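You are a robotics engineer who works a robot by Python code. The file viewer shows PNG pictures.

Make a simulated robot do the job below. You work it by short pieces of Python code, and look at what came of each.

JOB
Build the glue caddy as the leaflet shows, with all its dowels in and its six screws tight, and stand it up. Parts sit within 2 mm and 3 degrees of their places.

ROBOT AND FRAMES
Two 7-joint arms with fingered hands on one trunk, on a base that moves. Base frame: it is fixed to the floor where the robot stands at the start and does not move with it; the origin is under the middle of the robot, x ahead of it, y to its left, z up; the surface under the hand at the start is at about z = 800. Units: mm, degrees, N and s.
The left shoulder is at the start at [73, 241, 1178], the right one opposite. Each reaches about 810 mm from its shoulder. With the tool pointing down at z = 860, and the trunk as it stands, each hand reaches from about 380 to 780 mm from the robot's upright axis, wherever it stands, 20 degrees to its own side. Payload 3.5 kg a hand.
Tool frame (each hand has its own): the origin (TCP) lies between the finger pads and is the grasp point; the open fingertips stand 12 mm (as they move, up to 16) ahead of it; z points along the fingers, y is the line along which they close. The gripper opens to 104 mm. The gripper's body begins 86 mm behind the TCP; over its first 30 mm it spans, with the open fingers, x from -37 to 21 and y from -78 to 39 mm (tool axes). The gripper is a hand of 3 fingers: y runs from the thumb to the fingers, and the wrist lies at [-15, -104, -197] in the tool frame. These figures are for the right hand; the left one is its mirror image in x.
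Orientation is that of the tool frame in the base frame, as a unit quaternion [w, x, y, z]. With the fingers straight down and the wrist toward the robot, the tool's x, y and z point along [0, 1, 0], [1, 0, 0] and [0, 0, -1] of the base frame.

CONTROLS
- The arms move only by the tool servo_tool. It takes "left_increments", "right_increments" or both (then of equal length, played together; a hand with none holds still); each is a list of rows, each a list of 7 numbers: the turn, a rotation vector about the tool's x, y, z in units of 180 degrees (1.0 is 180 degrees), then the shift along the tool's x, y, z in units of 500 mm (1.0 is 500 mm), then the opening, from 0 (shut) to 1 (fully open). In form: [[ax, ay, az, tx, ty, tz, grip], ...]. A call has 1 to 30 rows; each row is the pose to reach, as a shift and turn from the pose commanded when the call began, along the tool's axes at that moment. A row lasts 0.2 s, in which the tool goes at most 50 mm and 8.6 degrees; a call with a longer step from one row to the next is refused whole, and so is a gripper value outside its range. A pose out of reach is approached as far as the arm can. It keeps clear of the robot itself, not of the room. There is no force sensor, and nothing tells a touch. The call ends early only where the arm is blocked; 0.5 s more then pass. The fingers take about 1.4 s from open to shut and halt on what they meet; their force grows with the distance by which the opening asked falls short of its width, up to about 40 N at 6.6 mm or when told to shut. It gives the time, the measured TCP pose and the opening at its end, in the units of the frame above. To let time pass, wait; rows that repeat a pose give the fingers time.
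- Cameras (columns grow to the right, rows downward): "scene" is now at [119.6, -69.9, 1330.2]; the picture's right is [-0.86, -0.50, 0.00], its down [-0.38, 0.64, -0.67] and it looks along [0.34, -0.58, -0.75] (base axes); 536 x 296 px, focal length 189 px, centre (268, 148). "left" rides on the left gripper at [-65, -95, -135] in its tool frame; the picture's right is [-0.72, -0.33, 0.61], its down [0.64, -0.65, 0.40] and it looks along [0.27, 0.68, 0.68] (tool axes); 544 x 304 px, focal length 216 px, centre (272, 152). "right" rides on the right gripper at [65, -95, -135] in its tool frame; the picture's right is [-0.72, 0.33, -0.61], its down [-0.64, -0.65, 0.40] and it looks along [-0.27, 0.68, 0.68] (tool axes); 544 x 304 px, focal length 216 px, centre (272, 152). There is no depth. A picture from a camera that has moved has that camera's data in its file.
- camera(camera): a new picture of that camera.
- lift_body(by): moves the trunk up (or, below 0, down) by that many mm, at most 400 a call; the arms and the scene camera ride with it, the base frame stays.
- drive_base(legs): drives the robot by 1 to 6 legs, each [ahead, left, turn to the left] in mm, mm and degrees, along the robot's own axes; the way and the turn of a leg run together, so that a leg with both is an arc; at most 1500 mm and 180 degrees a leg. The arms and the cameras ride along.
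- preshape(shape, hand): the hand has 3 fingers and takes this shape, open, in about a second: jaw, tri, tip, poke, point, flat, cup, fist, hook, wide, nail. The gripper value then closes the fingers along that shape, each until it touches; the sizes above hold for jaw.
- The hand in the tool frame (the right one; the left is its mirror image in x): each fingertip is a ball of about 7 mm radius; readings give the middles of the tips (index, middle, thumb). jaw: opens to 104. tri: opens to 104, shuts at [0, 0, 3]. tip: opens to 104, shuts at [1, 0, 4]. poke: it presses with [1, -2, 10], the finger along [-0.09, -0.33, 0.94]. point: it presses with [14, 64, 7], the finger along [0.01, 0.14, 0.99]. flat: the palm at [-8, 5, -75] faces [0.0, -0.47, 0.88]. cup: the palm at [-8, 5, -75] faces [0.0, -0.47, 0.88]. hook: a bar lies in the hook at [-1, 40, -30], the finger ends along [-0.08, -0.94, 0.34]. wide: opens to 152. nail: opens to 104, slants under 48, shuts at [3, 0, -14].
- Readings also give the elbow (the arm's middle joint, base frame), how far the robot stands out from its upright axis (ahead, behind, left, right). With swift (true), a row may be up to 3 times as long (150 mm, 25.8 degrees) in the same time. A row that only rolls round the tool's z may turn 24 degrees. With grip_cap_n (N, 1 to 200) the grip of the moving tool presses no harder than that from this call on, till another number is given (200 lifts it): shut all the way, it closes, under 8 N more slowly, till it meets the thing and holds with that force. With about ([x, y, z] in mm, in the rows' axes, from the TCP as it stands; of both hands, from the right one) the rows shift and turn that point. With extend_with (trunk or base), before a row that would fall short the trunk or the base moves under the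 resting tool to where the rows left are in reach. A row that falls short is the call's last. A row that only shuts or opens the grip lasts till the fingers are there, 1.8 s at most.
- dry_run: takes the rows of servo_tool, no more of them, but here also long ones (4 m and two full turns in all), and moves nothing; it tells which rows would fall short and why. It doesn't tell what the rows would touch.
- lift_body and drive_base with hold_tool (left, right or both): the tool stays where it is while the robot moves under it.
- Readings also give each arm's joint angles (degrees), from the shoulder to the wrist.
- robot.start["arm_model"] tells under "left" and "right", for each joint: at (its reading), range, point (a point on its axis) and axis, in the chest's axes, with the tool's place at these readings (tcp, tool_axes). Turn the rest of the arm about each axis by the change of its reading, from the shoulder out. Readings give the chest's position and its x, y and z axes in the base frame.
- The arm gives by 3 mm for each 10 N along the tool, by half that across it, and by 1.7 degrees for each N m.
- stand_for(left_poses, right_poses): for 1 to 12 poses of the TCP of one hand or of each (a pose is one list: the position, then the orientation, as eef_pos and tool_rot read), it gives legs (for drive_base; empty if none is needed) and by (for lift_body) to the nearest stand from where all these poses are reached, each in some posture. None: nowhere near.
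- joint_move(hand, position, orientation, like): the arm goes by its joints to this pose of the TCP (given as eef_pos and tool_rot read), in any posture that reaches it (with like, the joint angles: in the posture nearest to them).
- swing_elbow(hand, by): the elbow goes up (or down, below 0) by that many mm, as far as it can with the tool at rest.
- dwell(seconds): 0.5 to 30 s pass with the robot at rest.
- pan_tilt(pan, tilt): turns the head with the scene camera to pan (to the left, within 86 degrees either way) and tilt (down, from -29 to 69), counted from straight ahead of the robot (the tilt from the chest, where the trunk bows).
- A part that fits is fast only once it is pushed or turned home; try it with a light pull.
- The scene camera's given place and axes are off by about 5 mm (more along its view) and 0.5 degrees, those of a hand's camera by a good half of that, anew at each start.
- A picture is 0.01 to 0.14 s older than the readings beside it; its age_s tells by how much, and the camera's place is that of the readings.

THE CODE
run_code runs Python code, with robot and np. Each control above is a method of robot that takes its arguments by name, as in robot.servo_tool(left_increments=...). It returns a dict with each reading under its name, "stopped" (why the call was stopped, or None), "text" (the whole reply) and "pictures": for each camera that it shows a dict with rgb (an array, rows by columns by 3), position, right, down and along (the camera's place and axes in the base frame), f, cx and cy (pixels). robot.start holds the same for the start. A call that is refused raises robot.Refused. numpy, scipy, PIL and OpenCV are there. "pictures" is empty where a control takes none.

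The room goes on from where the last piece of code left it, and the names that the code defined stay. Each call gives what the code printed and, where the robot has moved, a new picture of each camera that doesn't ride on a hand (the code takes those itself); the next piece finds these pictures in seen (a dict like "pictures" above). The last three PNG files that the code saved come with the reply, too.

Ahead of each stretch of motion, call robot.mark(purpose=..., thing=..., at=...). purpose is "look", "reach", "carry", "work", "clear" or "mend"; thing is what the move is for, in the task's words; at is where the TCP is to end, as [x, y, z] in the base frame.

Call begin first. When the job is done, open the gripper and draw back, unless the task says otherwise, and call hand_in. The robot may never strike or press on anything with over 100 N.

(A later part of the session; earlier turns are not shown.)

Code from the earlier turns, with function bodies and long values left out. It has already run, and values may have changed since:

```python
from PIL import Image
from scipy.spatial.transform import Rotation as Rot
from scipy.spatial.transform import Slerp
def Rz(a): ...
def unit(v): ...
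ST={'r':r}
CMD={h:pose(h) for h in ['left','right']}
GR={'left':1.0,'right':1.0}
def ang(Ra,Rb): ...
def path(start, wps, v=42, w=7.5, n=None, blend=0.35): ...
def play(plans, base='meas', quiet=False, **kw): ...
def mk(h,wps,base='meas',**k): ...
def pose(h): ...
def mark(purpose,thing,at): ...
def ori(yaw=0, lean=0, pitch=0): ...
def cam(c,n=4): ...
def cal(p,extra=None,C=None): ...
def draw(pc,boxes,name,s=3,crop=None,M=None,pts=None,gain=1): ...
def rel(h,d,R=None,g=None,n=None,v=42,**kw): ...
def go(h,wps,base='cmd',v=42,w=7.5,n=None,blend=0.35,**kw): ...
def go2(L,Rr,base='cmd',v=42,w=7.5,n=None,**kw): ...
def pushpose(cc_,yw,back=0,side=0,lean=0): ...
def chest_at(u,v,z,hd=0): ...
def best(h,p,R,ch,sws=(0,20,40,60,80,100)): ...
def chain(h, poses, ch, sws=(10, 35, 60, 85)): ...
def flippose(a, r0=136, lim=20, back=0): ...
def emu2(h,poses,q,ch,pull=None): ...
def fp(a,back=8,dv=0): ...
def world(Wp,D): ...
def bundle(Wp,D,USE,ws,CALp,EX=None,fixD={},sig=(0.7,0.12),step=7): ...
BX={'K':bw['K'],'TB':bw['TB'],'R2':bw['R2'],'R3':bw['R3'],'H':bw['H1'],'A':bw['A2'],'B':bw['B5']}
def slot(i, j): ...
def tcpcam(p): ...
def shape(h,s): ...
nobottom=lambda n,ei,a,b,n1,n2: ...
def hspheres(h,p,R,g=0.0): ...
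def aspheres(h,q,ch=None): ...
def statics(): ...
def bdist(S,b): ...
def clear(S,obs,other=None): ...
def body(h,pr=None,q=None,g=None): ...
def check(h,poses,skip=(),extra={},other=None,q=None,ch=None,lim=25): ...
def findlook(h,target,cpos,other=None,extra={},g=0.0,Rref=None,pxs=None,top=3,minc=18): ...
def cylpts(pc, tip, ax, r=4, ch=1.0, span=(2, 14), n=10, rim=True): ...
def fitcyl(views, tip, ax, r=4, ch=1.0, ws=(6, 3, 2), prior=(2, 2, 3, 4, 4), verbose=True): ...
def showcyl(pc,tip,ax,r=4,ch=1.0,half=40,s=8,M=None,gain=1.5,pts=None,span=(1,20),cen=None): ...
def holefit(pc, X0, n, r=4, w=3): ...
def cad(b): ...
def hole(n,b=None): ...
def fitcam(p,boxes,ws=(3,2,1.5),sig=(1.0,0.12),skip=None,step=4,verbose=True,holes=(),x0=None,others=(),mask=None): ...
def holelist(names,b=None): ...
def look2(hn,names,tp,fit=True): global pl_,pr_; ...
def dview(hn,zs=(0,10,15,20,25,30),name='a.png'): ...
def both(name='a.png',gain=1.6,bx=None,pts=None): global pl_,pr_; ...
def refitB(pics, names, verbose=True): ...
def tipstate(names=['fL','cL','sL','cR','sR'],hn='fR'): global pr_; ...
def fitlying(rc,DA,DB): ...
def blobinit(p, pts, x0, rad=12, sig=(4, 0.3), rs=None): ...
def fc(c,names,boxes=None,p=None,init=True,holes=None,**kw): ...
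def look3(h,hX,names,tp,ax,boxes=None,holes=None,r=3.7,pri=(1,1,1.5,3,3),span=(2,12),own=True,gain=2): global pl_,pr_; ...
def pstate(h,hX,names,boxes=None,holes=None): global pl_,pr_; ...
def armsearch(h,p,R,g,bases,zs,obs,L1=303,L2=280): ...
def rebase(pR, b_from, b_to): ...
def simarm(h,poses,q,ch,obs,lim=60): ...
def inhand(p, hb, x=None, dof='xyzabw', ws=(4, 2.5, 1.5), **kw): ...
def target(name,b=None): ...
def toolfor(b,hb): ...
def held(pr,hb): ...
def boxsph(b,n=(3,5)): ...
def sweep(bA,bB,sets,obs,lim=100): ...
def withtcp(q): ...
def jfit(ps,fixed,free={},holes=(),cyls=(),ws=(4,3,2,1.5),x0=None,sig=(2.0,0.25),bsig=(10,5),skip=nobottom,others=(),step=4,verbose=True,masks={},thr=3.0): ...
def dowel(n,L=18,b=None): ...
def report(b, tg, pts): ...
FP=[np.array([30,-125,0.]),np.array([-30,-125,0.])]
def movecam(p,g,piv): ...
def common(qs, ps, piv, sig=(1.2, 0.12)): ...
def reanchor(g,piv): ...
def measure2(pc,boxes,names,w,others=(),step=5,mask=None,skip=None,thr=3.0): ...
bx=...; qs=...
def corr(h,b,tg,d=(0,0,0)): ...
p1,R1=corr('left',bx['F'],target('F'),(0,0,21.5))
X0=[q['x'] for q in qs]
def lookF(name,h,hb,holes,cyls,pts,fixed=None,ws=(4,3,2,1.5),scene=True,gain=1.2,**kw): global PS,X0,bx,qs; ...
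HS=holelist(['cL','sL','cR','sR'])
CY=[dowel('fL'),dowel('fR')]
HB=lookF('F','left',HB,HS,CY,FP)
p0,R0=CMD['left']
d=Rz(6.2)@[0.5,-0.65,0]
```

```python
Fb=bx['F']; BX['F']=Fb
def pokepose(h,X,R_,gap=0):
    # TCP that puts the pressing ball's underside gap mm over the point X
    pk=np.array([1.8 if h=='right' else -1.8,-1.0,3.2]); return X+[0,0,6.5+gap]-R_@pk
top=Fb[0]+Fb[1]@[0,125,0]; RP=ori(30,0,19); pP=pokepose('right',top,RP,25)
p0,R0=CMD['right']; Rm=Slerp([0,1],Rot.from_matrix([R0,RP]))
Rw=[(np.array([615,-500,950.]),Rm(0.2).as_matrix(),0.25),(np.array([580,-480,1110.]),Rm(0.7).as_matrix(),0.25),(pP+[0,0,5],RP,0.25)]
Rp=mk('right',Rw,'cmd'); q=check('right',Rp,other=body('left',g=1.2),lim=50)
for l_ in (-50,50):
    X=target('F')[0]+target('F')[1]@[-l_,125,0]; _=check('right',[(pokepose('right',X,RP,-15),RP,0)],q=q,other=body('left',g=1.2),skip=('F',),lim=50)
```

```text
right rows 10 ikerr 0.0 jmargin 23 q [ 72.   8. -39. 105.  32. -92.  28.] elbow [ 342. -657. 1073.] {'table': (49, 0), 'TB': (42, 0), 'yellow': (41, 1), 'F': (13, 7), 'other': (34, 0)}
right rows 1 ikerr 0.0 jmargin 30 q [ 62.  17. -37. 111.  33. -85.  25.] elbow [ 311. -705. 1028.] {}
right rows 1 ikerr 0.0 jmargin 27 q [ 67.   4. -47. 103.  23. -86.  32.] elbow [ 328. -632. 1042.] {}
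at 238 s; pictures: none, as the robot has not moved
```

```python
Rw=[(np.array([615,-500,950.]),Rm(0.2).as_matrix(),0.25),(np.array([580,-490,1135.]),Rm(0.7).as_matrix(),0.25),(pP+[0,0,5],RP,0.25)]
Rp=mk('right',Rw,'cmd'); q=check('right',Rp,other=body('left',g=1.2),lim=40)
mark('reach','top end of the floor board',pP)
play({'right':Rp},'cmd',grip_cap_n=200)
shape('right','poke'); GR['right']=0
rel('right',[0,0,-18],g=0,n=4)
PS=[cam('left'),cam('right'),cam('scene')]
qs,bx=jfit(PS,{'B':BX['B']},{'F':BX['F']},holes=HS,cyls=CY,ws=(4,3,2,1.5),x0=[X0[0],np.zeros(6),X0[2]],sig=(1.5,0.15)); report(bx['F'],target('F'),FP)
t,R_=qs[1]['tcp']; ball=t+R_@ST['r']['right_fingertips'][0]; print('ball in board',bx['F'][1].T@(ball-bx['F'][0]),ST['r']['right_fingertips'])
draw(qs[1],bx,'a.png',2,pts=[ball]);
```

```text
right rows 11 ikerr 0.0 jmargin 23 q [ 73.   9. -40. 105.  33. -92.  29.] elbow [ 343. -662. 1077.] {'F': (22, 10), 'other': (34, 0)}
right p [ 549.95 -383.37 1123.  ] z [ 0.28  0.16 -0.94] y [0.82 0.47 0.33] open 25.6 cmd-meas [-2.42 -0.29  0.05] 0.18 q [76.5, 12.5, -44.3, 104.8, 36.5, -88.6, 32.8]
t 241.2 stopped None
poke 0.0 [[1.9, 5.8, 4.9], [-9.4, -4.3, -41.7], [11.9, 2.7, -39.4]]
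right p [ 549.58 -382.98 1105.3 ] z [ 0.28  0.16 -0.94] y [0.82 0.48 0.33] open 0.0 cmd-meas [-2.05 -0.68 -0.25] 0.26 q [74.0, 13.1, -45.3, 106.0, 34.9, -87.1, 33.1]
t 243.9 stopped None
left [ 0.32 -0.69 -1.06 -0.11 -0.12  0.14] [(173, 0.11), 0, (5, 0.58)]
right [ 2.78 -0.8  -1.69 -0.09 -0.24 -0.02] [(96, 0.31), (2, 0.09), 0]
scene [-0.41  0.48  1.5   0.07  0.03 -0.08] [(113, 0.24), 0, 0]
F sd [0.33 0.25 0.21 0.1  0.12 0.18]
offsets [[-1.66, 1.05, 12.54], [-1.77, 1.01, 12.67]] tilt [0.13 0.2  0.12]
ball in board [ -0.23 149.23  -3.51] [[2.4, 0.3, 2.6], [-9.4, -3.9, -47.3], [6.8, -2.6, -40.9]]
at 244 s; pictures: scene, a.png
```

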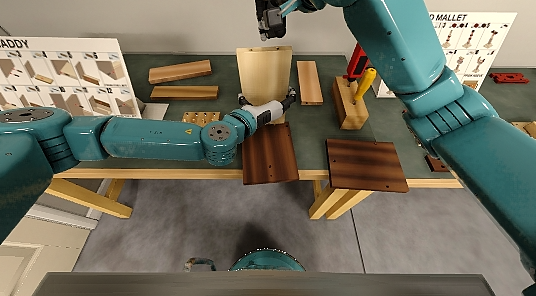

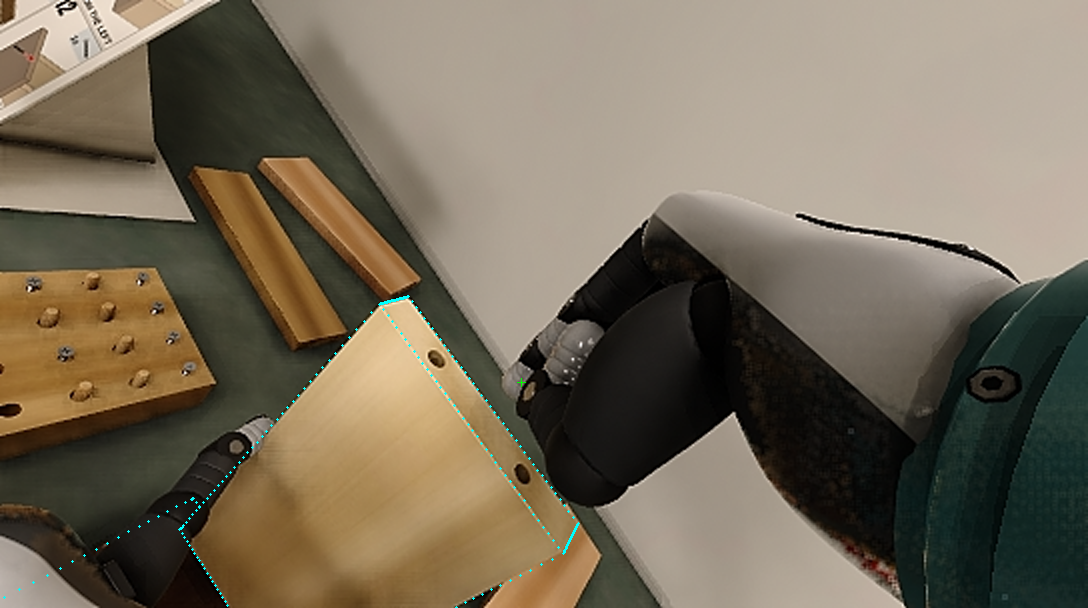

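```python
p0,R0=CMD['right']; pl0,Rl0=CMD['left']; fw=Rz(6.2)@[1,0,0]
Rp=path((p0,R0,0),[(p0-fw*3.8+[0,0,-16],R0,0)],v=7); n1=len(Rp)
Rp+=path(Rp[-1],[(p0-fw*6+[0,-1,-36],R0,0)],v=3.5)
Lp=[(pl0,Rl0,0)]*n1+[(pl0+[0,0,-3.5*(k+1)/(len(Rp)-n1)],Rl0,0) for k in range(len(Rp)-n1)]
mark('work','press the floor board down on its dowels',Rp[-1][0])
play({'left':Lp,'right':Rp},'cmd')
print(ST['r']['right_fingertips'],ST['r']['left_fingertips'])
PS=[cam('left'),cam('right'),cam('scene')]
F0=(BX['F'][0]+[0,0,-6],*BX['F'][1:])
qs,bx=jfit(PS,{'B':BX['B']},{'F':F0},holes=HS,ws=(5,4,3,2,1.5),x0=[q['x'] for q in qs],sig=(1.5,0.15),bsig={'F':[.3,.3,10,2,2,.3]}); report(bx['F'],target('F'),FP)
t,R_=qs[1]['tcp']; ball=t+R_@ST['r']['right_fingertips'][0]; print('ball in board',bx['F'][1].T@(ball-bx['F'][0]),'cmd-true',CMD['right'][0]-t)
Image.fromarray(np.vstack([draw(p,bx,None,2,gain=1.2) for p in qs[:2]])).save('a.png')
```

```text
left p [ 542.25 -379.97  949.5 ] z [ 0.97  0.11 -0.21] y [ 0.12 -0.99  0.01] open 119.4 cmd-meas [ 0.43  0.92 -3.4 ] 0.64 q [73.4, 29.3, -98.4, 113.1, -23.5, -55.4, 12.8]
right p [ 541.37 -383.97 1084.6 ] z [ 0.3   0.18 -0.94] y [0.81 0.47 0.35] open 0.0 cmd-meas [  0.2   -1.34 -15.55] 1.51 q [69.8, 14.8, -46.3, 109.7, 31.9, -84.6, 34.3]
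t 246.4 stopped None
[[1.7, 0.6, 3.1], [-9.4, -3.9, -47.3], [6.8, -2.6, -40.9]] [[-5.0, 66.5, -3.0], [10.4, 66.3, -0.7], [1.1, -65.7, -2.0]]
left [-0.88  0.83  0.56  0.21 -0.14  0.29] [(183, 0.14), (4, 0.3), 0]
right [ 3.24 -0.09 -1.6  -0.05 -0.11  0.2 ] [(91, 0.17), (2, 0.05), 0]
scene [ 1.09 -1.4  -0.    0.04 -0.08  0.23] [(109, 0.22), 0, 0]
F sd [0.2  0.22 0.18 0.08 0.11 0.15]
offsets [[0.5, -0.33, 10.79], [0.84, -0.37, 10.89]] tilt [ 0.09 -0.3  -0.32]
ball in board [  0.84 130.16   1.35] cmd-true [ -1.44  -0.63 -17.82]
at 246 s; pictures: scene, a.png
```

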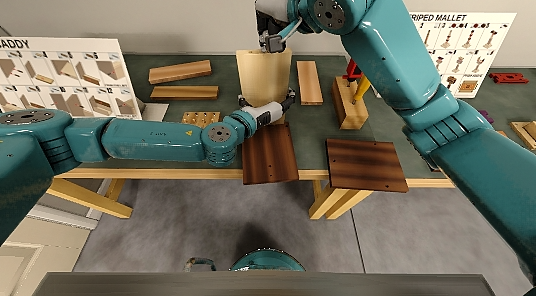

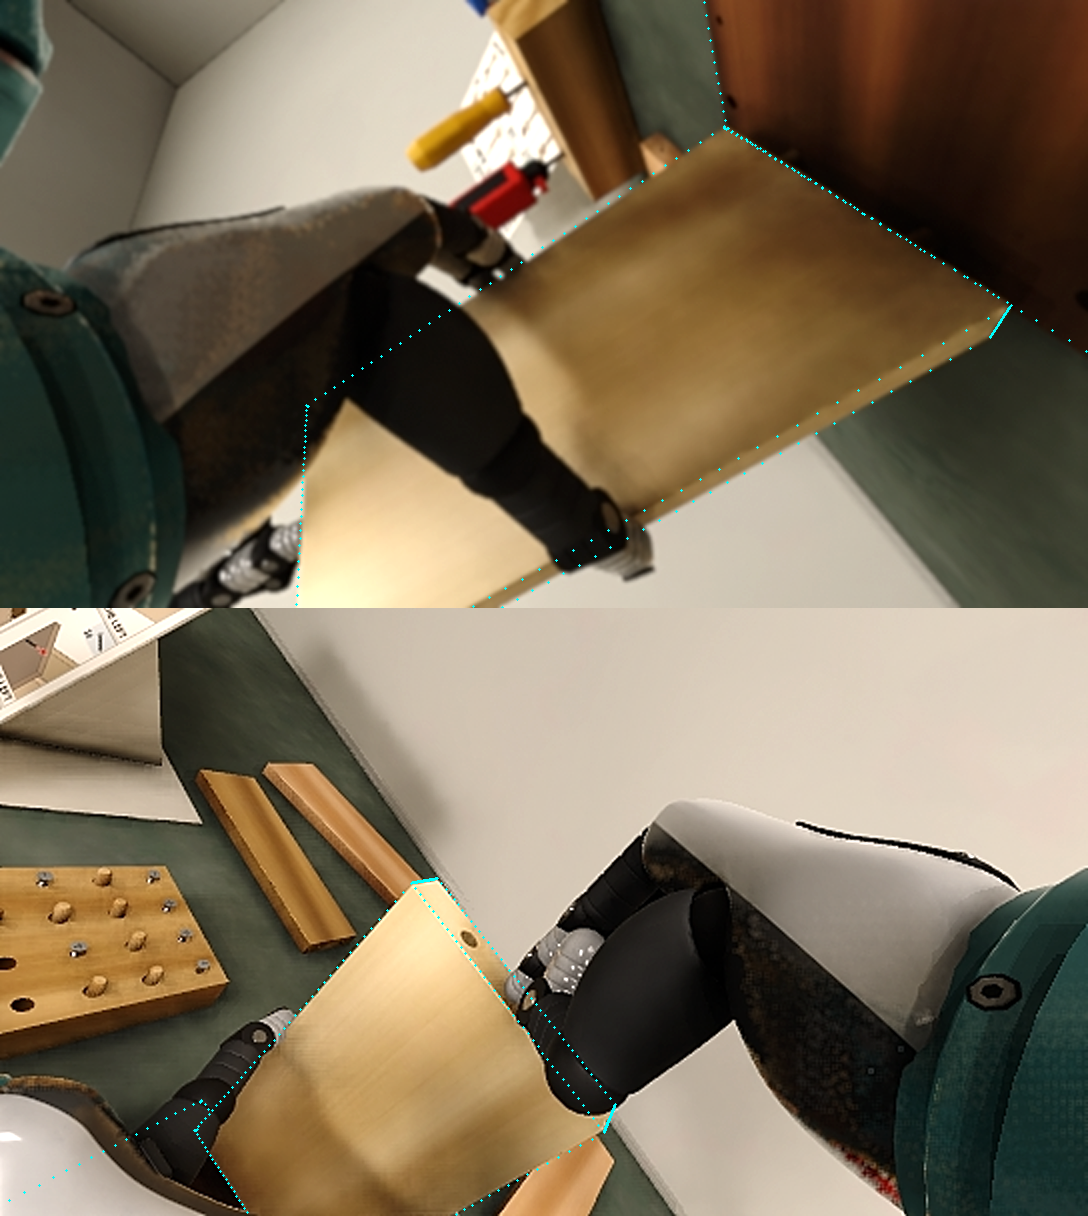

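```python
tg=target('F'); zt=10.8; BX['F']=(tg[0]+[0,0,zt],*tg[1:])
topat=lambda l_,dz=0:tg[0]+tg[1]@[-l_,125,0]+[0,0,dz]
RPr=ori(30,0,19); RPl=ori(-19,0,19)
pr1=pokepose('right',topat(-50,zt),RPr,10)-fw*2; pl1=pokepose('left',topat(50,zt),RPl,30)
pl0,Rl0=CMD['left']; Rm=Slerp([0,1],Rot.from_matrix([Rl0,RPl]))
Lw=[(pl0-Rl0[:,2]*45,Rl0,1.0),(pl0+[-65,25,70],Rm(0.35).as_matrix(),1.0),(pl1+[-45,25,10],Rm(0.8).as_matrix(),1),(pl1,RPl,1.0)]
Lp=path((pl0,Rl0,1.0),Lw); oth=body('right',(pr1,RPr),g=0)
q=check('left',[(a,b,1.45 if i<len(Lp)-4 else 1.45) for i,(a,b,c) in enumerate(Lp)],other=oth,lim=40)
for i,x in enumerate(Lp): print(i,x[0].round(0),round(bdist(hspheres('left',x[0],x[1],1.45),BX['F']).min()),round(clear(hspheres('left',x[0],x[1],1.45),{},oth)['other']))
```

```text
left rows 15 ikerr 0.0 jmargin 9 q [ 80.  26. -50. 114.  39. -90.  46.] elbow [ 325.  -41. 1113.] {'F': (0, 7), 'other': (18, 7)}
0 [ 522. -382.  951.] 12 115
1 [ 497. -382.  961.] 26 109
2 [ 492. -375.  975.] 21 89
3 [ 488. -368.  988.] 18 71
4 [ 483. -361. 1002.] 16 53
5 [ 481. -354. 1017.] 11 36
6 [ 481. -346. 1034.] 4 22
7 [ 484. -338. 1053.] 0 18
8 [ 487. -329. 1073.] 10 21
9 [ 490. -320. 1092.] 31 27
10 [ 493. -312. 1112.] 51 37
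11 [ 500. -308. 1124.] 65 45
12 [ 515. -315. 1124.] 70 47
13 [ 533. -325. 1121.] 64 49
14 [ 541. -329. 1119.] 56 50
at 246 s; pictures: none, as the robot has not moved
```

```python
pw=pl0-Rl0[:,2]*52+[0,30,25]
Lp1=[(pl0+[0,0,3],Rl0,0.0),(pl0+[0,0,3],Rl0,1.0)]+path((pl0+[0,0,3],Rl0,1.0),[(pl0-Rl0[:,2]*30+[0,0,3],Rl0,1.0),(pw,Rl0,1.0)],v=25)
Lp2=path((pw,Rl0,0),[(pw+[-5,20,90],Rm(0.4).as_matrix(),0),(pl1+[-35,15,5],Rm(0.85).as_matrix(),0),(pl1,RPl,0)])
q=check('left',[(a,b,1.45) for a,b,c in Lp1[3:]],other=body('right',g=0),lim=40)
q=check('left',Lp2,q=q,other=oth,lim=40)
```

```text
left rows 3 ikerr 0.0 jmargin 15 q [ 75.  36. -99. 129. -20. -64.   8.] elbow [ 290.    3. 1078.] {'F': (15, 0)}
left rows 14 ikerr 0.0 jmargin 8 q [ 82.  27. -54. 114.  41. -88.  48.] elbow [ 325.  -33. 1125.] {'F': (22, 6)}
at 246 s; pictures: none, as the robot has not moved
```

```python
p0,R0=CMD['right']
mark('clear','floor board',pw)
Rp=path((p0,R0,0),[(p0+[2,0,17],R0,0),(p0+[2,0,27],R0,0),(pr1,RPr,0)],v=14)
play({'left':Lp1,'right':Rp},'cmd',grip_cap_n=200)
shape('left','poke'); GR['left']=0
mark('reach','top end of the floor board',pl1)
play({'left':path((*CMD['left'],0),[(pw+[-5,20,90],Rm(0.4).as_matrix(),0),(pl1+[-35,15,0],Rm(0.85).as_matrix(),0),(pl1+[-2,0,-18],RPl,0)])},'cmd')
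def look_top(name='F',x0=None,fixed=None,show=True,ws=(5,4,3,2,1.5),holes=None,bs=[.3,.3,10,2,2,.3]):
    global qs,bx,PS
    PS=[cam('left'),cam('right'),cam('scene')]
    qs,bx=jfit(PS,fixed or {'B':BX['B']},{name:BX[name]},holes=HS if holes is None else holes,ws=ws,x0=x0,sig=(2,0.15),bsig={name:bs},verbose=False); report(bx[name],target(name),FP)
    balls=[]
    for q,h in zip(qs,('left','right')):
        t,R_=q['tcp']; ball=t+R_@ST['r'][h+'_fingertips'][0]; balls.append(ball); print(h,'ball in board',(bx[name][1].T@(ball-bx[name][0])).round(1),'cmd-true',(CMD[h][0]-t).round(1),'cmd-meas',(CMD[h][0]-pose(h)[0]).round(1))
    if show: Image.fromarray(np.vstack([draw(p,bx,None,2,gain=1.1,pts=balls) for p in qs[:2]])).save('a.png')
look_top()
```

```text
left p [ 491.65 -354.83  981.1 ] z [ 0.97  0.12 -0.21] y [ 0.12 -0.99 -0.  ] open 151.3 cmd-meas [ 0.59 -0.31  1.03] 0.19 q [75.5, 35.8, -99.6, 129.1, -20.6, -64.3, 8.8]
right p [ 547.8  -430.36 1099.5 ] z [ 0.29  0.16 -0.94] y [0.81 0.48 0.33] open 0.0 cmd-meas [ 1.85 -1.76 -0.65] 0.41 q [70.6, 20.3, -41.2, 110.9, 38.9, -86.3, 30.1]
t 249.0 stopped None
poke 0.1 [[-1.8, 5.5, 3.9], [8.9, -3.2, -40.8], [-10.5, 0.5, -37.7]]
left p [ 537.7  -328.53 1100.  ] z [ 0.31 -0.11 -0.95] y [ 0.89 -0.31  0.33] open 0.1 cmd-meas [ 0.81 -0.62  0.85] 0.11 q [80.2, 28.4, -54.8, 115.7, 39.3, -86.6, 49.7]
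t 253.8 stopped None
offsets [[0.01, -0.1, 9.87], [0.09, -0.1, 9.74]] tilt [-0.13 -0.06 -0.07]
left ball in board [-49.7 146.2  -0.1] cmd-true [-0.7 -0.4 -0.6] cmd-meas [ 0.8 -0.6  0.9]
right ball in board [ 48.8 144.3   1.8] cmd-true [ 0.2 -0.8 -0.6] cmd-meas [ 1.9 -1.9 -0.3]
at 254 s; pictures: scene, a.png
```

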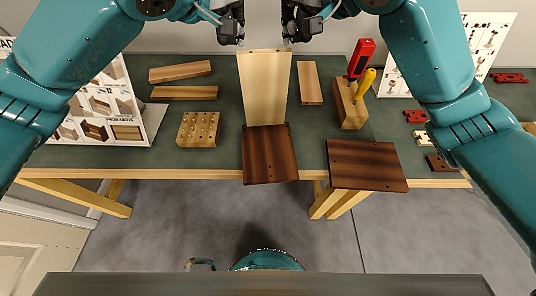

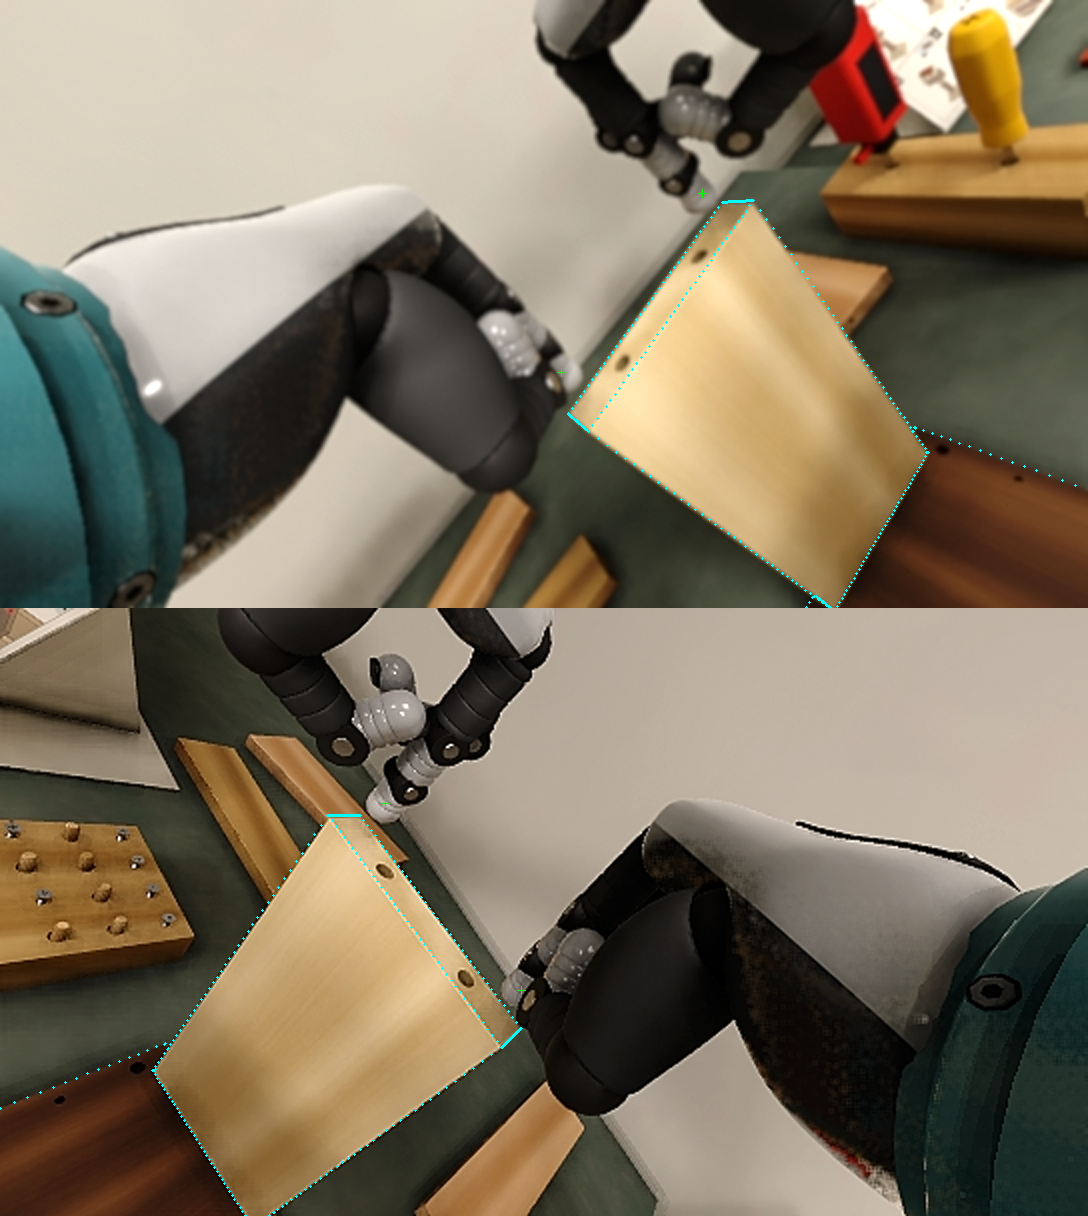

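```python
BX['F']=bx['F']; x0_=[q['x'] for q in qs]
PB={'left':(CMD['left'][0]+[0,0,-14.7]-fw*1.0,CMD['left'][1]),'right':(CMD['right'][0]+[0,0,-12.8]+fw*0.8,CMD['right'][1])}
def ppose(h,d,f):
    # d: how far the part has sunk, f: force in N
    p,R_=PB[h]; hd=unit(R_[:,1]*[1,1,0]); return (p+[0,0,-d-f*0.3-(1.3 if f>5 else 0)]-hd*f*0.02,R_,0)
def press2(seq,v=5):
    L=[];R2_=[]; a=(*CMD['left'],0); b=(*CMD['right'],0)
    for (dl,fl),(dr,fr) in seq:
        a2=ppose('left',dl,fl); b2=ppose('right',dr,fr); n=max(2,int(np.ceil(max(np.linalg.norm(a2[0]-a[0]),np.linalg.norm(b2[0]-b[0]))/v)))
        L+=[(a[0]+(a2[0]-a[0])*(k+1)/n,a2[1],0) for k in range(n)]; R2_+=[(b[0]+(b2[0]-b[0])*(k+1)/n,b2[1],0) for k in range(n)]; a,b=a2,b2
    return play({'left':L,'right':R2_},'cmd',quiet=True)
mark('work','press the floor board home over both dowels',ppose('right',2,45)[0])
press2([((-1,0),(-1,0)),((2,45),(2,45))])
look_top(x0=x0_)
```

```text
offsets [[0.09, 0.02, 7.51], [0.14, 0.02, 7.47]] tilt [-0.03 -0.09 -0.05]
left ball in board [-48.6 130.6   0.9] cmd-true [  1.2  -0.5 -14.9] cmd-meas [  2.8  -0.2 -13.6]
right ball in board [ 47.3 130.6   1.7] cmd-true [  1.5  -1.4 -14.3] cmd-meas [  1.3  -2.4 -11.8]
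at 256 s; pictures: scene, a.png
```

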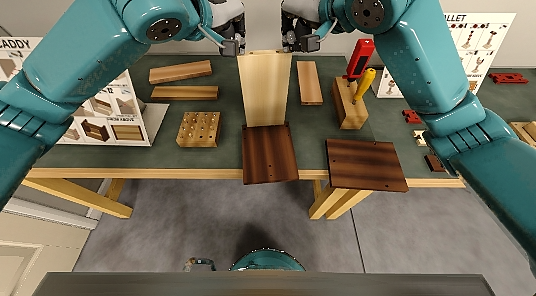

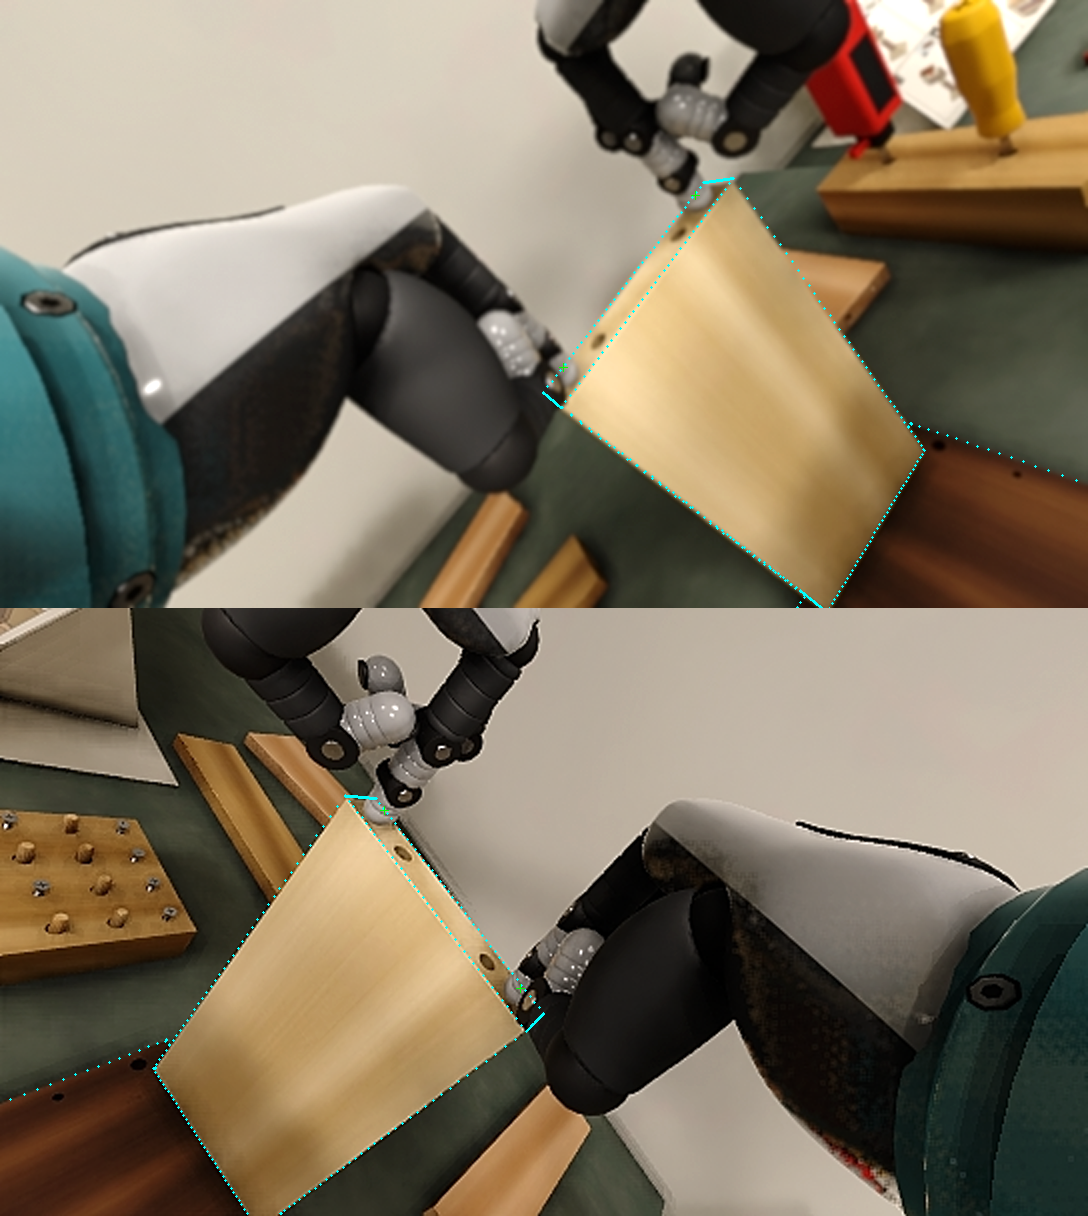

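```python
BX['F']=bx['F']; x0_=[q['x'] for q in qs]
press2([((2.3,12),(4,68))])
look_top(x0=x0_,show=False,bs=[.3,1,10,3,2,.3])
```

```text
offsets [[-0.08, -0.05, 7.53], [0.01, -0.05, 7.57]] tilt [ 0.04 -0.   -0.09]
left ball in board [-49.9 131.5   2.3] cmd-true [ 1.  -0.2 -6.1] cmd-meas [ 2.3  0.3 -3.4]
right ball in board [ 47.4 130.8   0.7] cmd-true [  1.8  -0.8 -23.1] cmd-meas [  1.9  -2.4 -21.6]
at 257 s; pictures: scene
```

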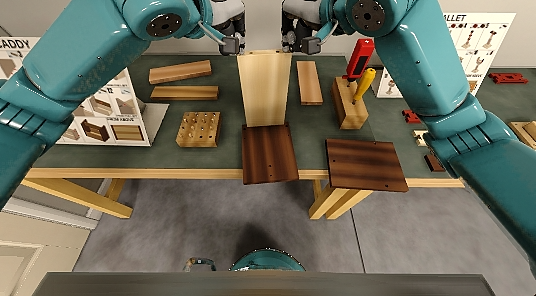

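```python
lf_=Rz(6.2)@[0,1,0]
a2=ppose('left',0.5,0); b2=ppose('right',4.5,68); b2=(b2[0]-lf_*0.8,b2[1],0)
go2([a2],[b2],v=3)
look_top(x0=x0_,show=False,bs=[.3,1,10,3,2,.3])
```

```text
left p [ 536.84 -329.08 1086.  ] z [ 0.31 -0.11 -0.94] y [ 0.89 -0.31  0.33] open 0.1 cmd-meas [ 0.67 -0.18 -0.35] 0.21 q [77.9, 28.9, -55.4, 116.5, 37.1, -85.4, 49.8]
right p [ 548.05 -432.63 1081.6 ] z [ 0.32  0.18 -0.93] y [0.81 0.47 0.36] open 0.0 cmd-meas [  1.31  -0.88 -21.75] 2.41 q [66.4, 21.9, -41.6, 113.0, 35.9, -82.2, 30.2]
t 258.6 stopped None
offsets [[-0.26, -0.04, 8.05], [-0.22, -0.04, 8.12]] tilt [ 0.07  0.48 -0.04]
left ball in board [-50.4 134.2   7. ] cmd-true [ 2.2 -0.1 -3. ] cmd-meas [ 0.7 -0.2 -0.3]
right ball in board [ 48.4 129.5   1.8] cmd-true [  2.4  -1.  -23.4] cmd-meas [  1.3  -0.9 -21.7]
at 259 s; pictures: scene
```

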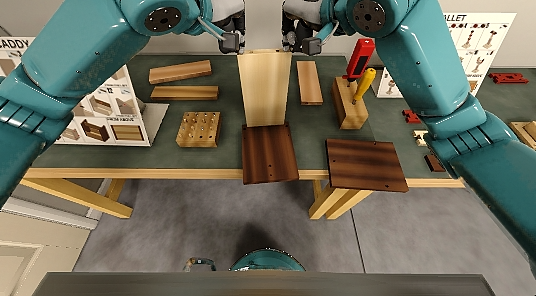

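```python
look_top(x0=None,show=True,bs=[.3,1,10,3,2,.3],ws=(4,3,2,1.5)); print([q['x'] for q in qs], ST['r']['left_fingertips'],ST['r']['right_fingertips'])
draw(qs[2],bx,'b.png',6,(200,30,330,200));
```

```text
offsets [[-0.28, -0.04, 8.04], [-0.23, -0.04, 8.11]] tilt [ 0.07  0.49 -0.05]
left ball in board [-50.4 134.1   6.9] cmd-true [ 2.1 -0.1 -3. ] cmd-meas [ 0.7 -0.2 -0.3]
right ball in board [ 48.4 129.5   1.8] cmd-true [  2.4  -0.9 -23.3] cmd-meas [  1.3  -0.9 -21.7]
[array([-0.74, -0.32, -2.89,  0.07, -0.22,  0.11]), array([ 0.94, -0.48, -2.74,  0.01,  0.2 , -0.14]), array([-0.16,  0.65, -0.44,  0.09,  0.01,  0.01])] [[-2.2, -0.6, 3.1], [8.9, -4.4, -47.3], [-5.6, -3.1, -41.4]] [[1.2, 3.8, 4.1], [-9.4, -3.9, -47.3], [6.8, -2.6, -40.9]]
at 259 s; pictures: a.png, b.png
```

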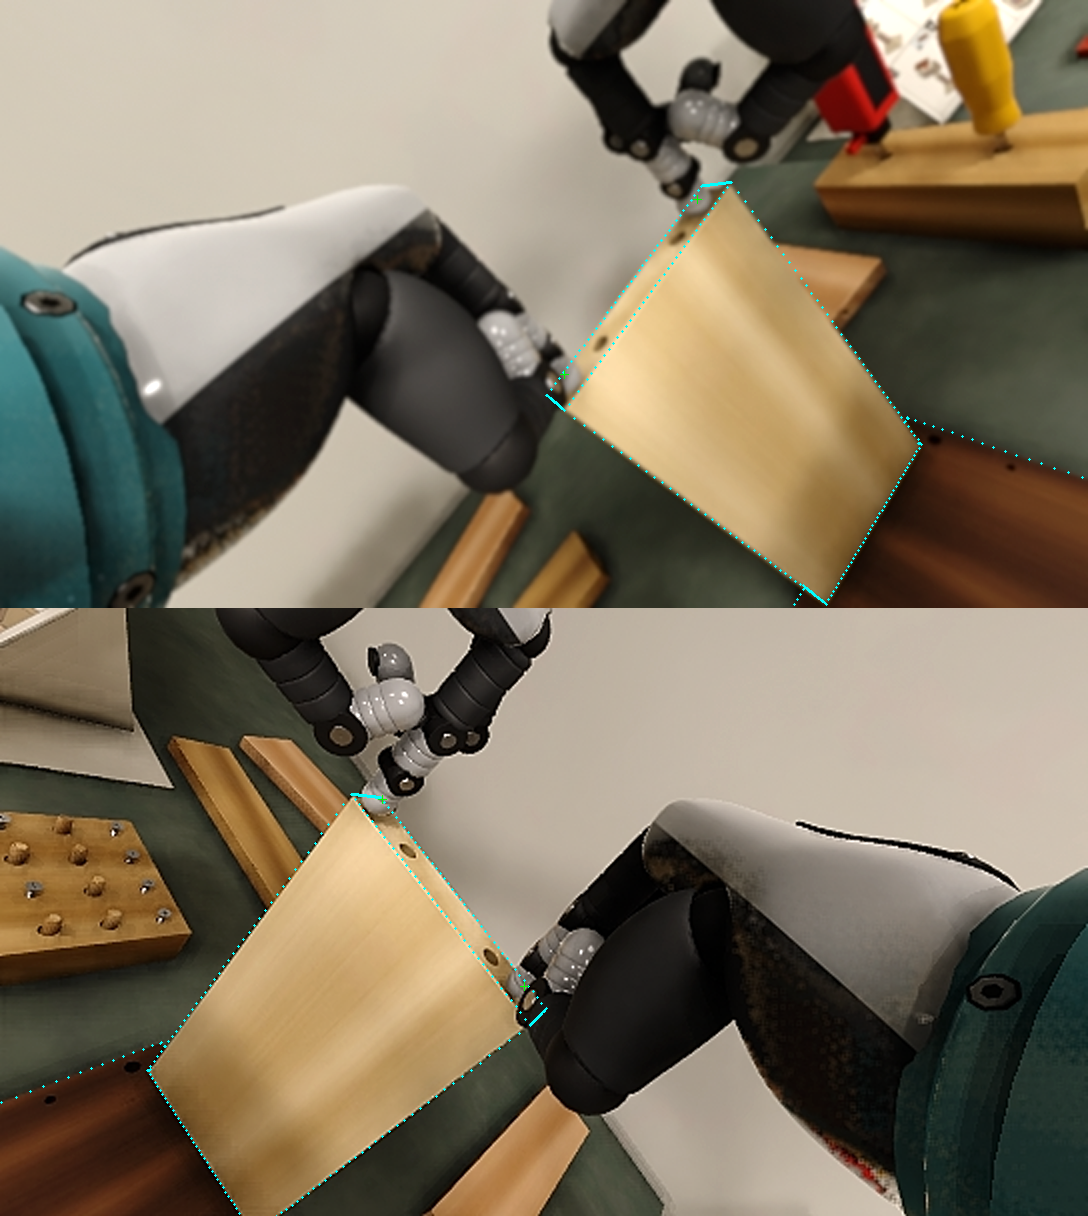

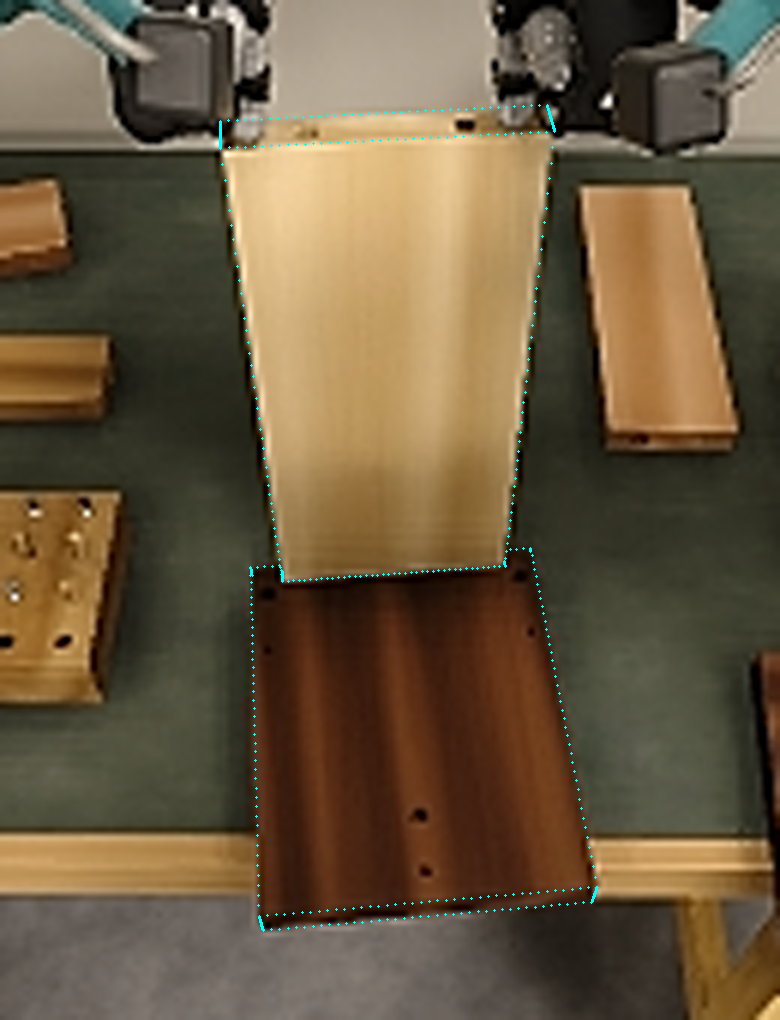

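```python
b2=ppose('right',3.0,55); b2=(b2[0]-lf_*3.5-fw*2.5,b2[1],0)
go('right',[b2],v=2.5)
def look_top2(x0=None,show=False):
    global qs,bx,PS
    PS=[cam('left'),cam('right'),cam('scene')]
    qs,bx=jfit(PS,{},{'F':BX['F'],'B':BX['B']},holes=(),ws=(4,3,2,1.5),x0=x0,sig=(1.5,0.12),bsig={'F':[1,2,10,3,2,.3],'B':[.5,.5,1,1,1,.2]},verbose=False)
    report(bx['F'],target('F',bx['B']),FP); print('panel',(bx['B'][0]-BX['B'][0]).round(1),np.degrees(Rot.from_matrix(bx['B'][1]@BX['B'][1].T).as_rotvec()).round(2))
    for q,h in zip(qs,('left','right')):
        t,R_=q['tcp']; ball=t+R_@ST['r'][h+'_fingertips'][0]; print(h,ST['r'][h+'_fingertips'][0],'ball in board',(bx['F'][1].T@(ball-bx['F'][0])).round(1),'cmd-true',(CMD[h][0]-t).round(1),'cmd-meas',(CMD[h][0]-pose(h)[0]).round(1))
    if show: draw(qs[2],bx,'b.png',6,(200,30,330,200))
look_top2(show=True)
```

```text
right p [ 545.65 -432.83 1081.1 ] z [ 0.31  0.18 -0.94] y [0.81 0.47 0.36] open 0.0 cmd-meas [  1.73  -3.51 -15.85] 1.85 q [66.5, 22.1, -41.5, 113.4, 36.5, -82.8, 30.2]
t 259.5 stopped None
offsets [[-0.32, -0.19, 7.12], [-0.26, -0.19, 7.54]] tilt [ 0.39  0.06 -0.06]
panel [-0.1 -0.  -0.6] [-0.29  0.27 -0.04]
left [-2.2, -0.6, 3.1] ball in board [-51.3 133.6   4.3] cmd-true [ 0.2 -0.8 -0.6] cmd-meas [ 0.5 -0.8 -0. ]
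right [1.8, 4.5, 3.5] ball in board [ 48.  130.4   1.7] cmd-true [  1.1  -2.9 -16.1] cmd-meas [  1.7  -3.5 -15.8]
at 260 s; pictures: scene, b.png
```

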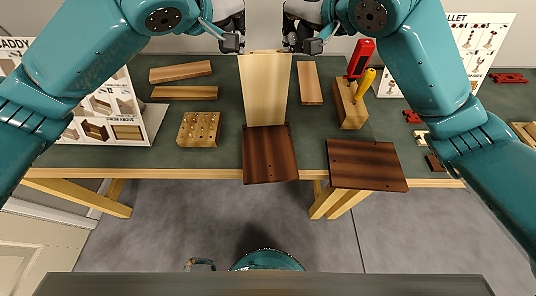

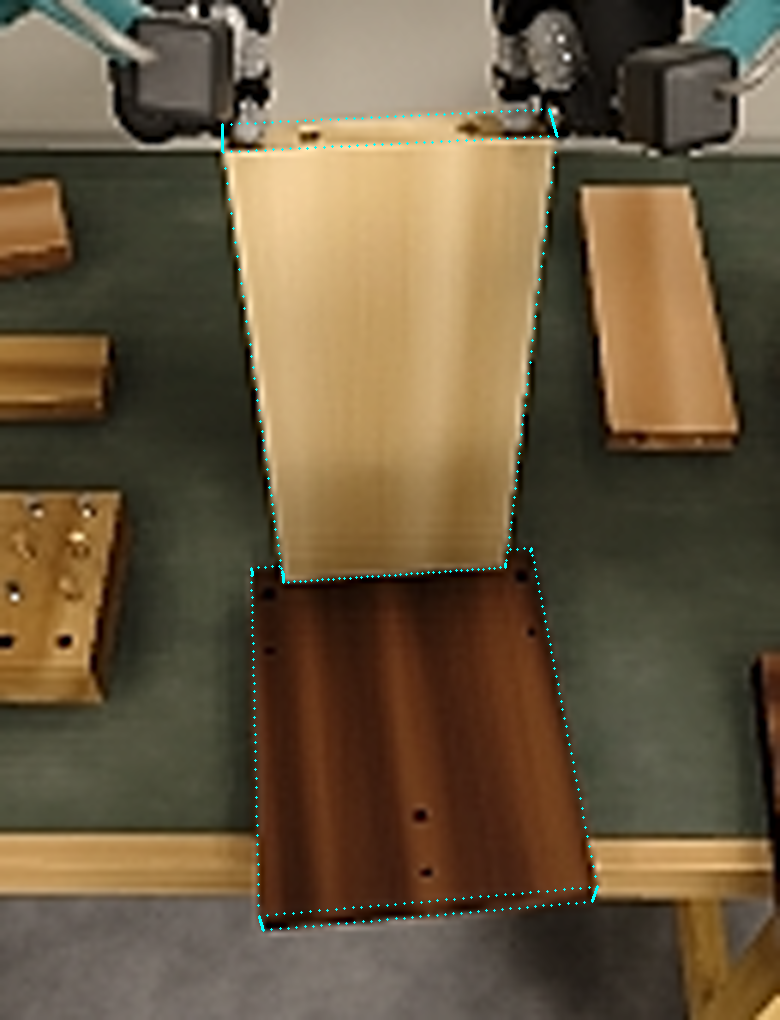

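```python
zt=7.5; BX['F']=(tg[0]+[0,0,zt],*tg[1:])
RPr=ori(30,0,10); RPl=ori(-19,0,10)
off_r=np.array([0.2,-0.8,-0.6]); off_l=np.array([-0.2,-0.5,-0.6])
PB={'right':(pokepose('right',topat(-47,zt)-fw*1.5,RPr,0)+off_r,RPr),'left':(pokepose('left',topat(47,zt)-fw*1.5,RPl,0)+off_l,RPl)}
def ppose(h,d,f):
    p,R_=PB[h]; hd=unit(R_[:,1]*[1,1,0]); return (p+[0,0,-d-f*0.295-(1.0 if f>5 else 0)]-hd*f*0.035,R_,0)
p0,R0=CMD['right']
go2([(CMD['left'][0]+[0,0,3],CMD['left'][1],0),ppose('left',-3,0)],[(p0+[0,3,20],R0,0),ppose('right',-3,0)],v=8,w=4)
print(ST['r']['left_fingertips'][0],ST['r']['right_fingertips'][0])
press2([((2.8,58),(2.8,58))])
look_top2()
```

```text
left p [ 539.19 -333.64 1086.9 ] z [ 0.16 -0.06 -0.98] y [ 0.93 -0.32  0.17] open 0.1 cmd-meas [0.45 0.67 1.03] 0.14 q [82.4, 24.5, -54.8, 108.1, 45.7, -90.9, 46.4]
right p [ 550.15 -427.07 1089.1 ] z [ 0.15  0.09 -0.98] y [0.85 0.5  0.17] open 0.0 cmd-meas [ 0.33 -2.56 -1.17] 0.26 q [74.8, 16.9, -42.4, 102.8, 43.7, -92.2, 28.2]
t 262.0 stopped None
[-2.2, -0.6, 3.1] [2.1, -0.1, 3.5]
offsets [[-0.94, 0.01, 8.04], [-0.83, 0.01, 8.35]] tilt [ 0.3   0.51 -0.11]
panel [-0.1  0.  -0.6] [-0.3  -0.29 -0.02]
left [-1.9, 2.6, 2.9] ball in board [-47.3 128.4  -0.1] cmd-true [ -0.6  -1.8 -17.9] cmd-meas [  0.4  -1.5 -18.1]
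right [2.0, 1.7, 4.3] ball in board [ 44.  125.5   0.1] cmd-true [ -0.2  -3.5 -16.6] cmd-meas [  1.5  -3.6 -16.8]
at 263 s; pictures: scene
```

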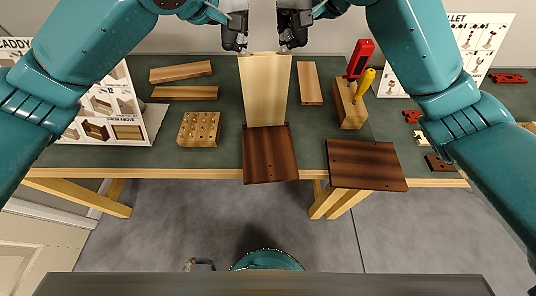

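```python
BX['F']=(tg[0]+[0,0,4.3],*tg[1:])
look_top2(show=True)
```

```text
offsets [[0.15, -0.03, 4.04], [0.25, -0.03, 4.18]] tilt [ 0.14 -0.26 -0.09]
panel [-0.   0.1 -0.5] [-0.15  0.04 -0.03]
left [-1.9, 2.6, 2.9] ball in board [-47.2 132.8  -0.6] cmd-true [ -0.1  -1.6 -17.7] cmd-meas [  0.4  -1.5 -18.1]
right [2.0, 1.7, 4.3] ball in board [ 43.8 130.9  -0.5] cmd-true [  0.1  -3.5 -17.4] cmd-meas [  1.5  -3.6 -16.8]
at 263 s; pictures: b.png
```

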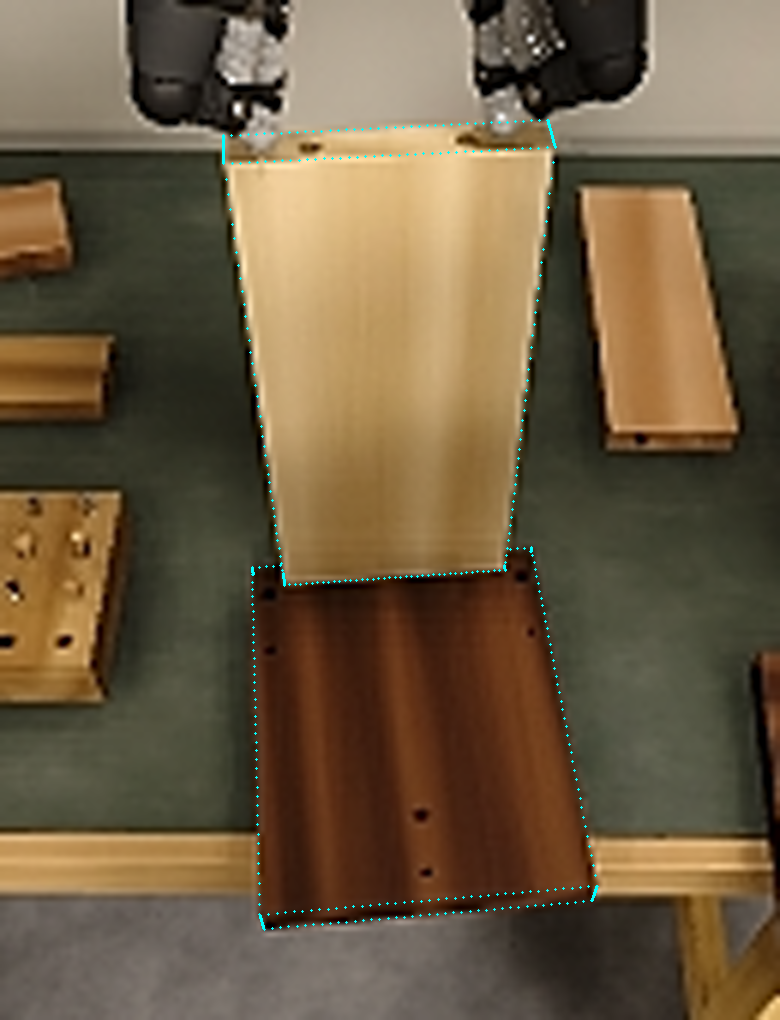

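```python
go2([(CMD['left'][0]+[0.8,0,-9.2],RPl,0)],[(CMD['right'][0]+[0.8,0.5,-9.2],RPr,0)],v=3)
BX['F']=(tg[0]+[0,0,0.5],*tg[1:])
look_top2(show=True)
```

```text
left p [ 537.05 -332.33 1077.2 ] z [ 0.2  -0.08 -0.98] y [ 0.92 -0.32  0.22] open 0.1 cmd-meas [  1.46   0.03 -22.38] 2.57 q [79.6, 25.9, -55.0, 110.4, 42.7, -88.3, 47.3]
right p [ 548.31 -427.58 1077.3 ] z [ 0.18  0.11 -0.98] y [0.85 0.49 0.21] open 0.0 cmd-meas [  1.21  -2.56 -22.48] 2.31 q [71.5, 18.1, -42.7, 105.0, 41.3, -88.8, 28.6]
t 264.9 stopped None
offsets [[0.2, -0.2, 0.91], [0.25, -0.2, 0.98]] tilt [ 0.07 -0.25 -0.05]
panel [-0.   0.  -0.2] [-0.02 -0.04 -0.03]
left [-2.1, 1.1, 3.0] ball in board [-47.2 131.6   0. ] cmd-true [  0.2  -0.6 -23.5] cmd-meas [  1.5   0.  -22.4]
right [2.0, 0.9, 3.5] ball in board [ 44.3 130.7  -0.3] cmd-true [  0.6  -2.4 -23. ] cmd-meas [  1.2  -2.6 -22.5]
at 265 s; pictures: scene, b.png
```

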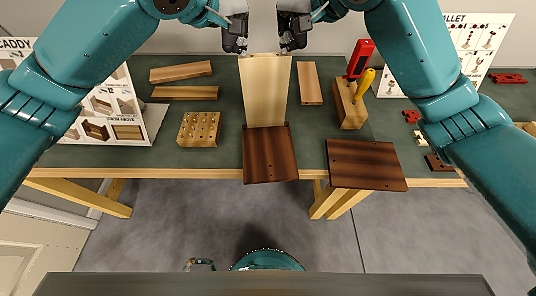

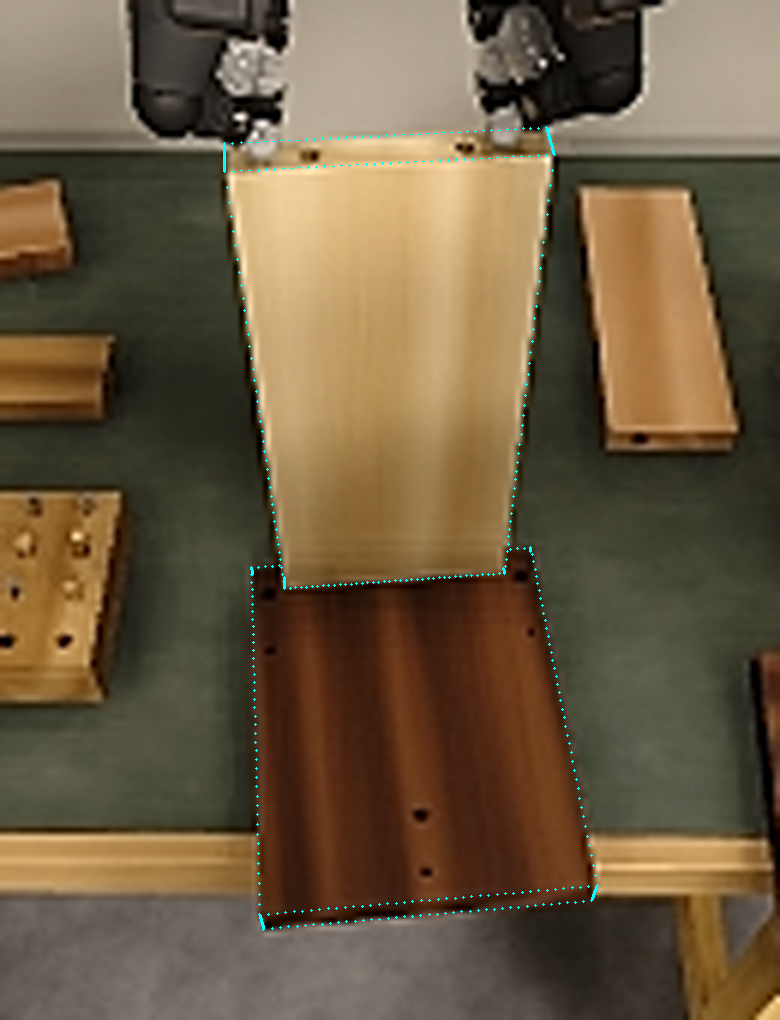

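```python
z0=[q['tcp'][0][2] for q in qs[:2]]; zc=[cam(c)['position'][2] for c in ('left','right')]
go2([(CMD['left'][0]+[0.2,0,-2.2],RPl,0)],[(CMD['right'][0]+[0.2,0,-2.2],RPr,0)],v=2)
look_top2(); print([q['tcp'][0][2]-z for q,z in zip(qs,z0)])
```

```text
left p [ 535.61 -331.4  1075.7 ] z [ 0.2  -0.08 -0.98] y [ 0.92 -0.32  0.22] open 0.1 cmd-meas [  3.11  -0.91 -23.08] 2.66 q [79.4, 26.0, -55.0, 110.6, 42.5, -88.2, 47.4]
right p [ 548.53 -426.52 1075.3 ] z [ 0.18  0.11 -0.98] y [0.84 0.49 0.21] open 0.0 cmd-meas [  1.19  -3.62 -22.68] 2.4 q [71.3, 18.1, -42.7, 105.0, 41.1, -88.6, 28.5]
t 265.6 stopped None
offsets [[0.13, -0.15, 0.05], [0.23, -0.15, 0.21]] tilt [ 0.15 -0.25 -0.09]
panel [-0.1  0.1 -0.5] [-0.05 -0.   -0.04]
left [-2.0, 1.8, 3.8] ball in board [-47.  131.9  -0.2] cmd-true [  0.9  -0.6 -25.4] cmd-meas [  3.1  -0.9 -23.1]
right [2.0, 0.9, 3.5] ball in board [ 44.1 130.5  -0.4] cmd-true [  0.5  -2.5 -23.9] cmd-meas [  1.2  -3.6 -22.7]
[np.float64(-0.24108285271677232), np.float64(-1.3312162989666376)]
at 266 s; pictures: scene
```

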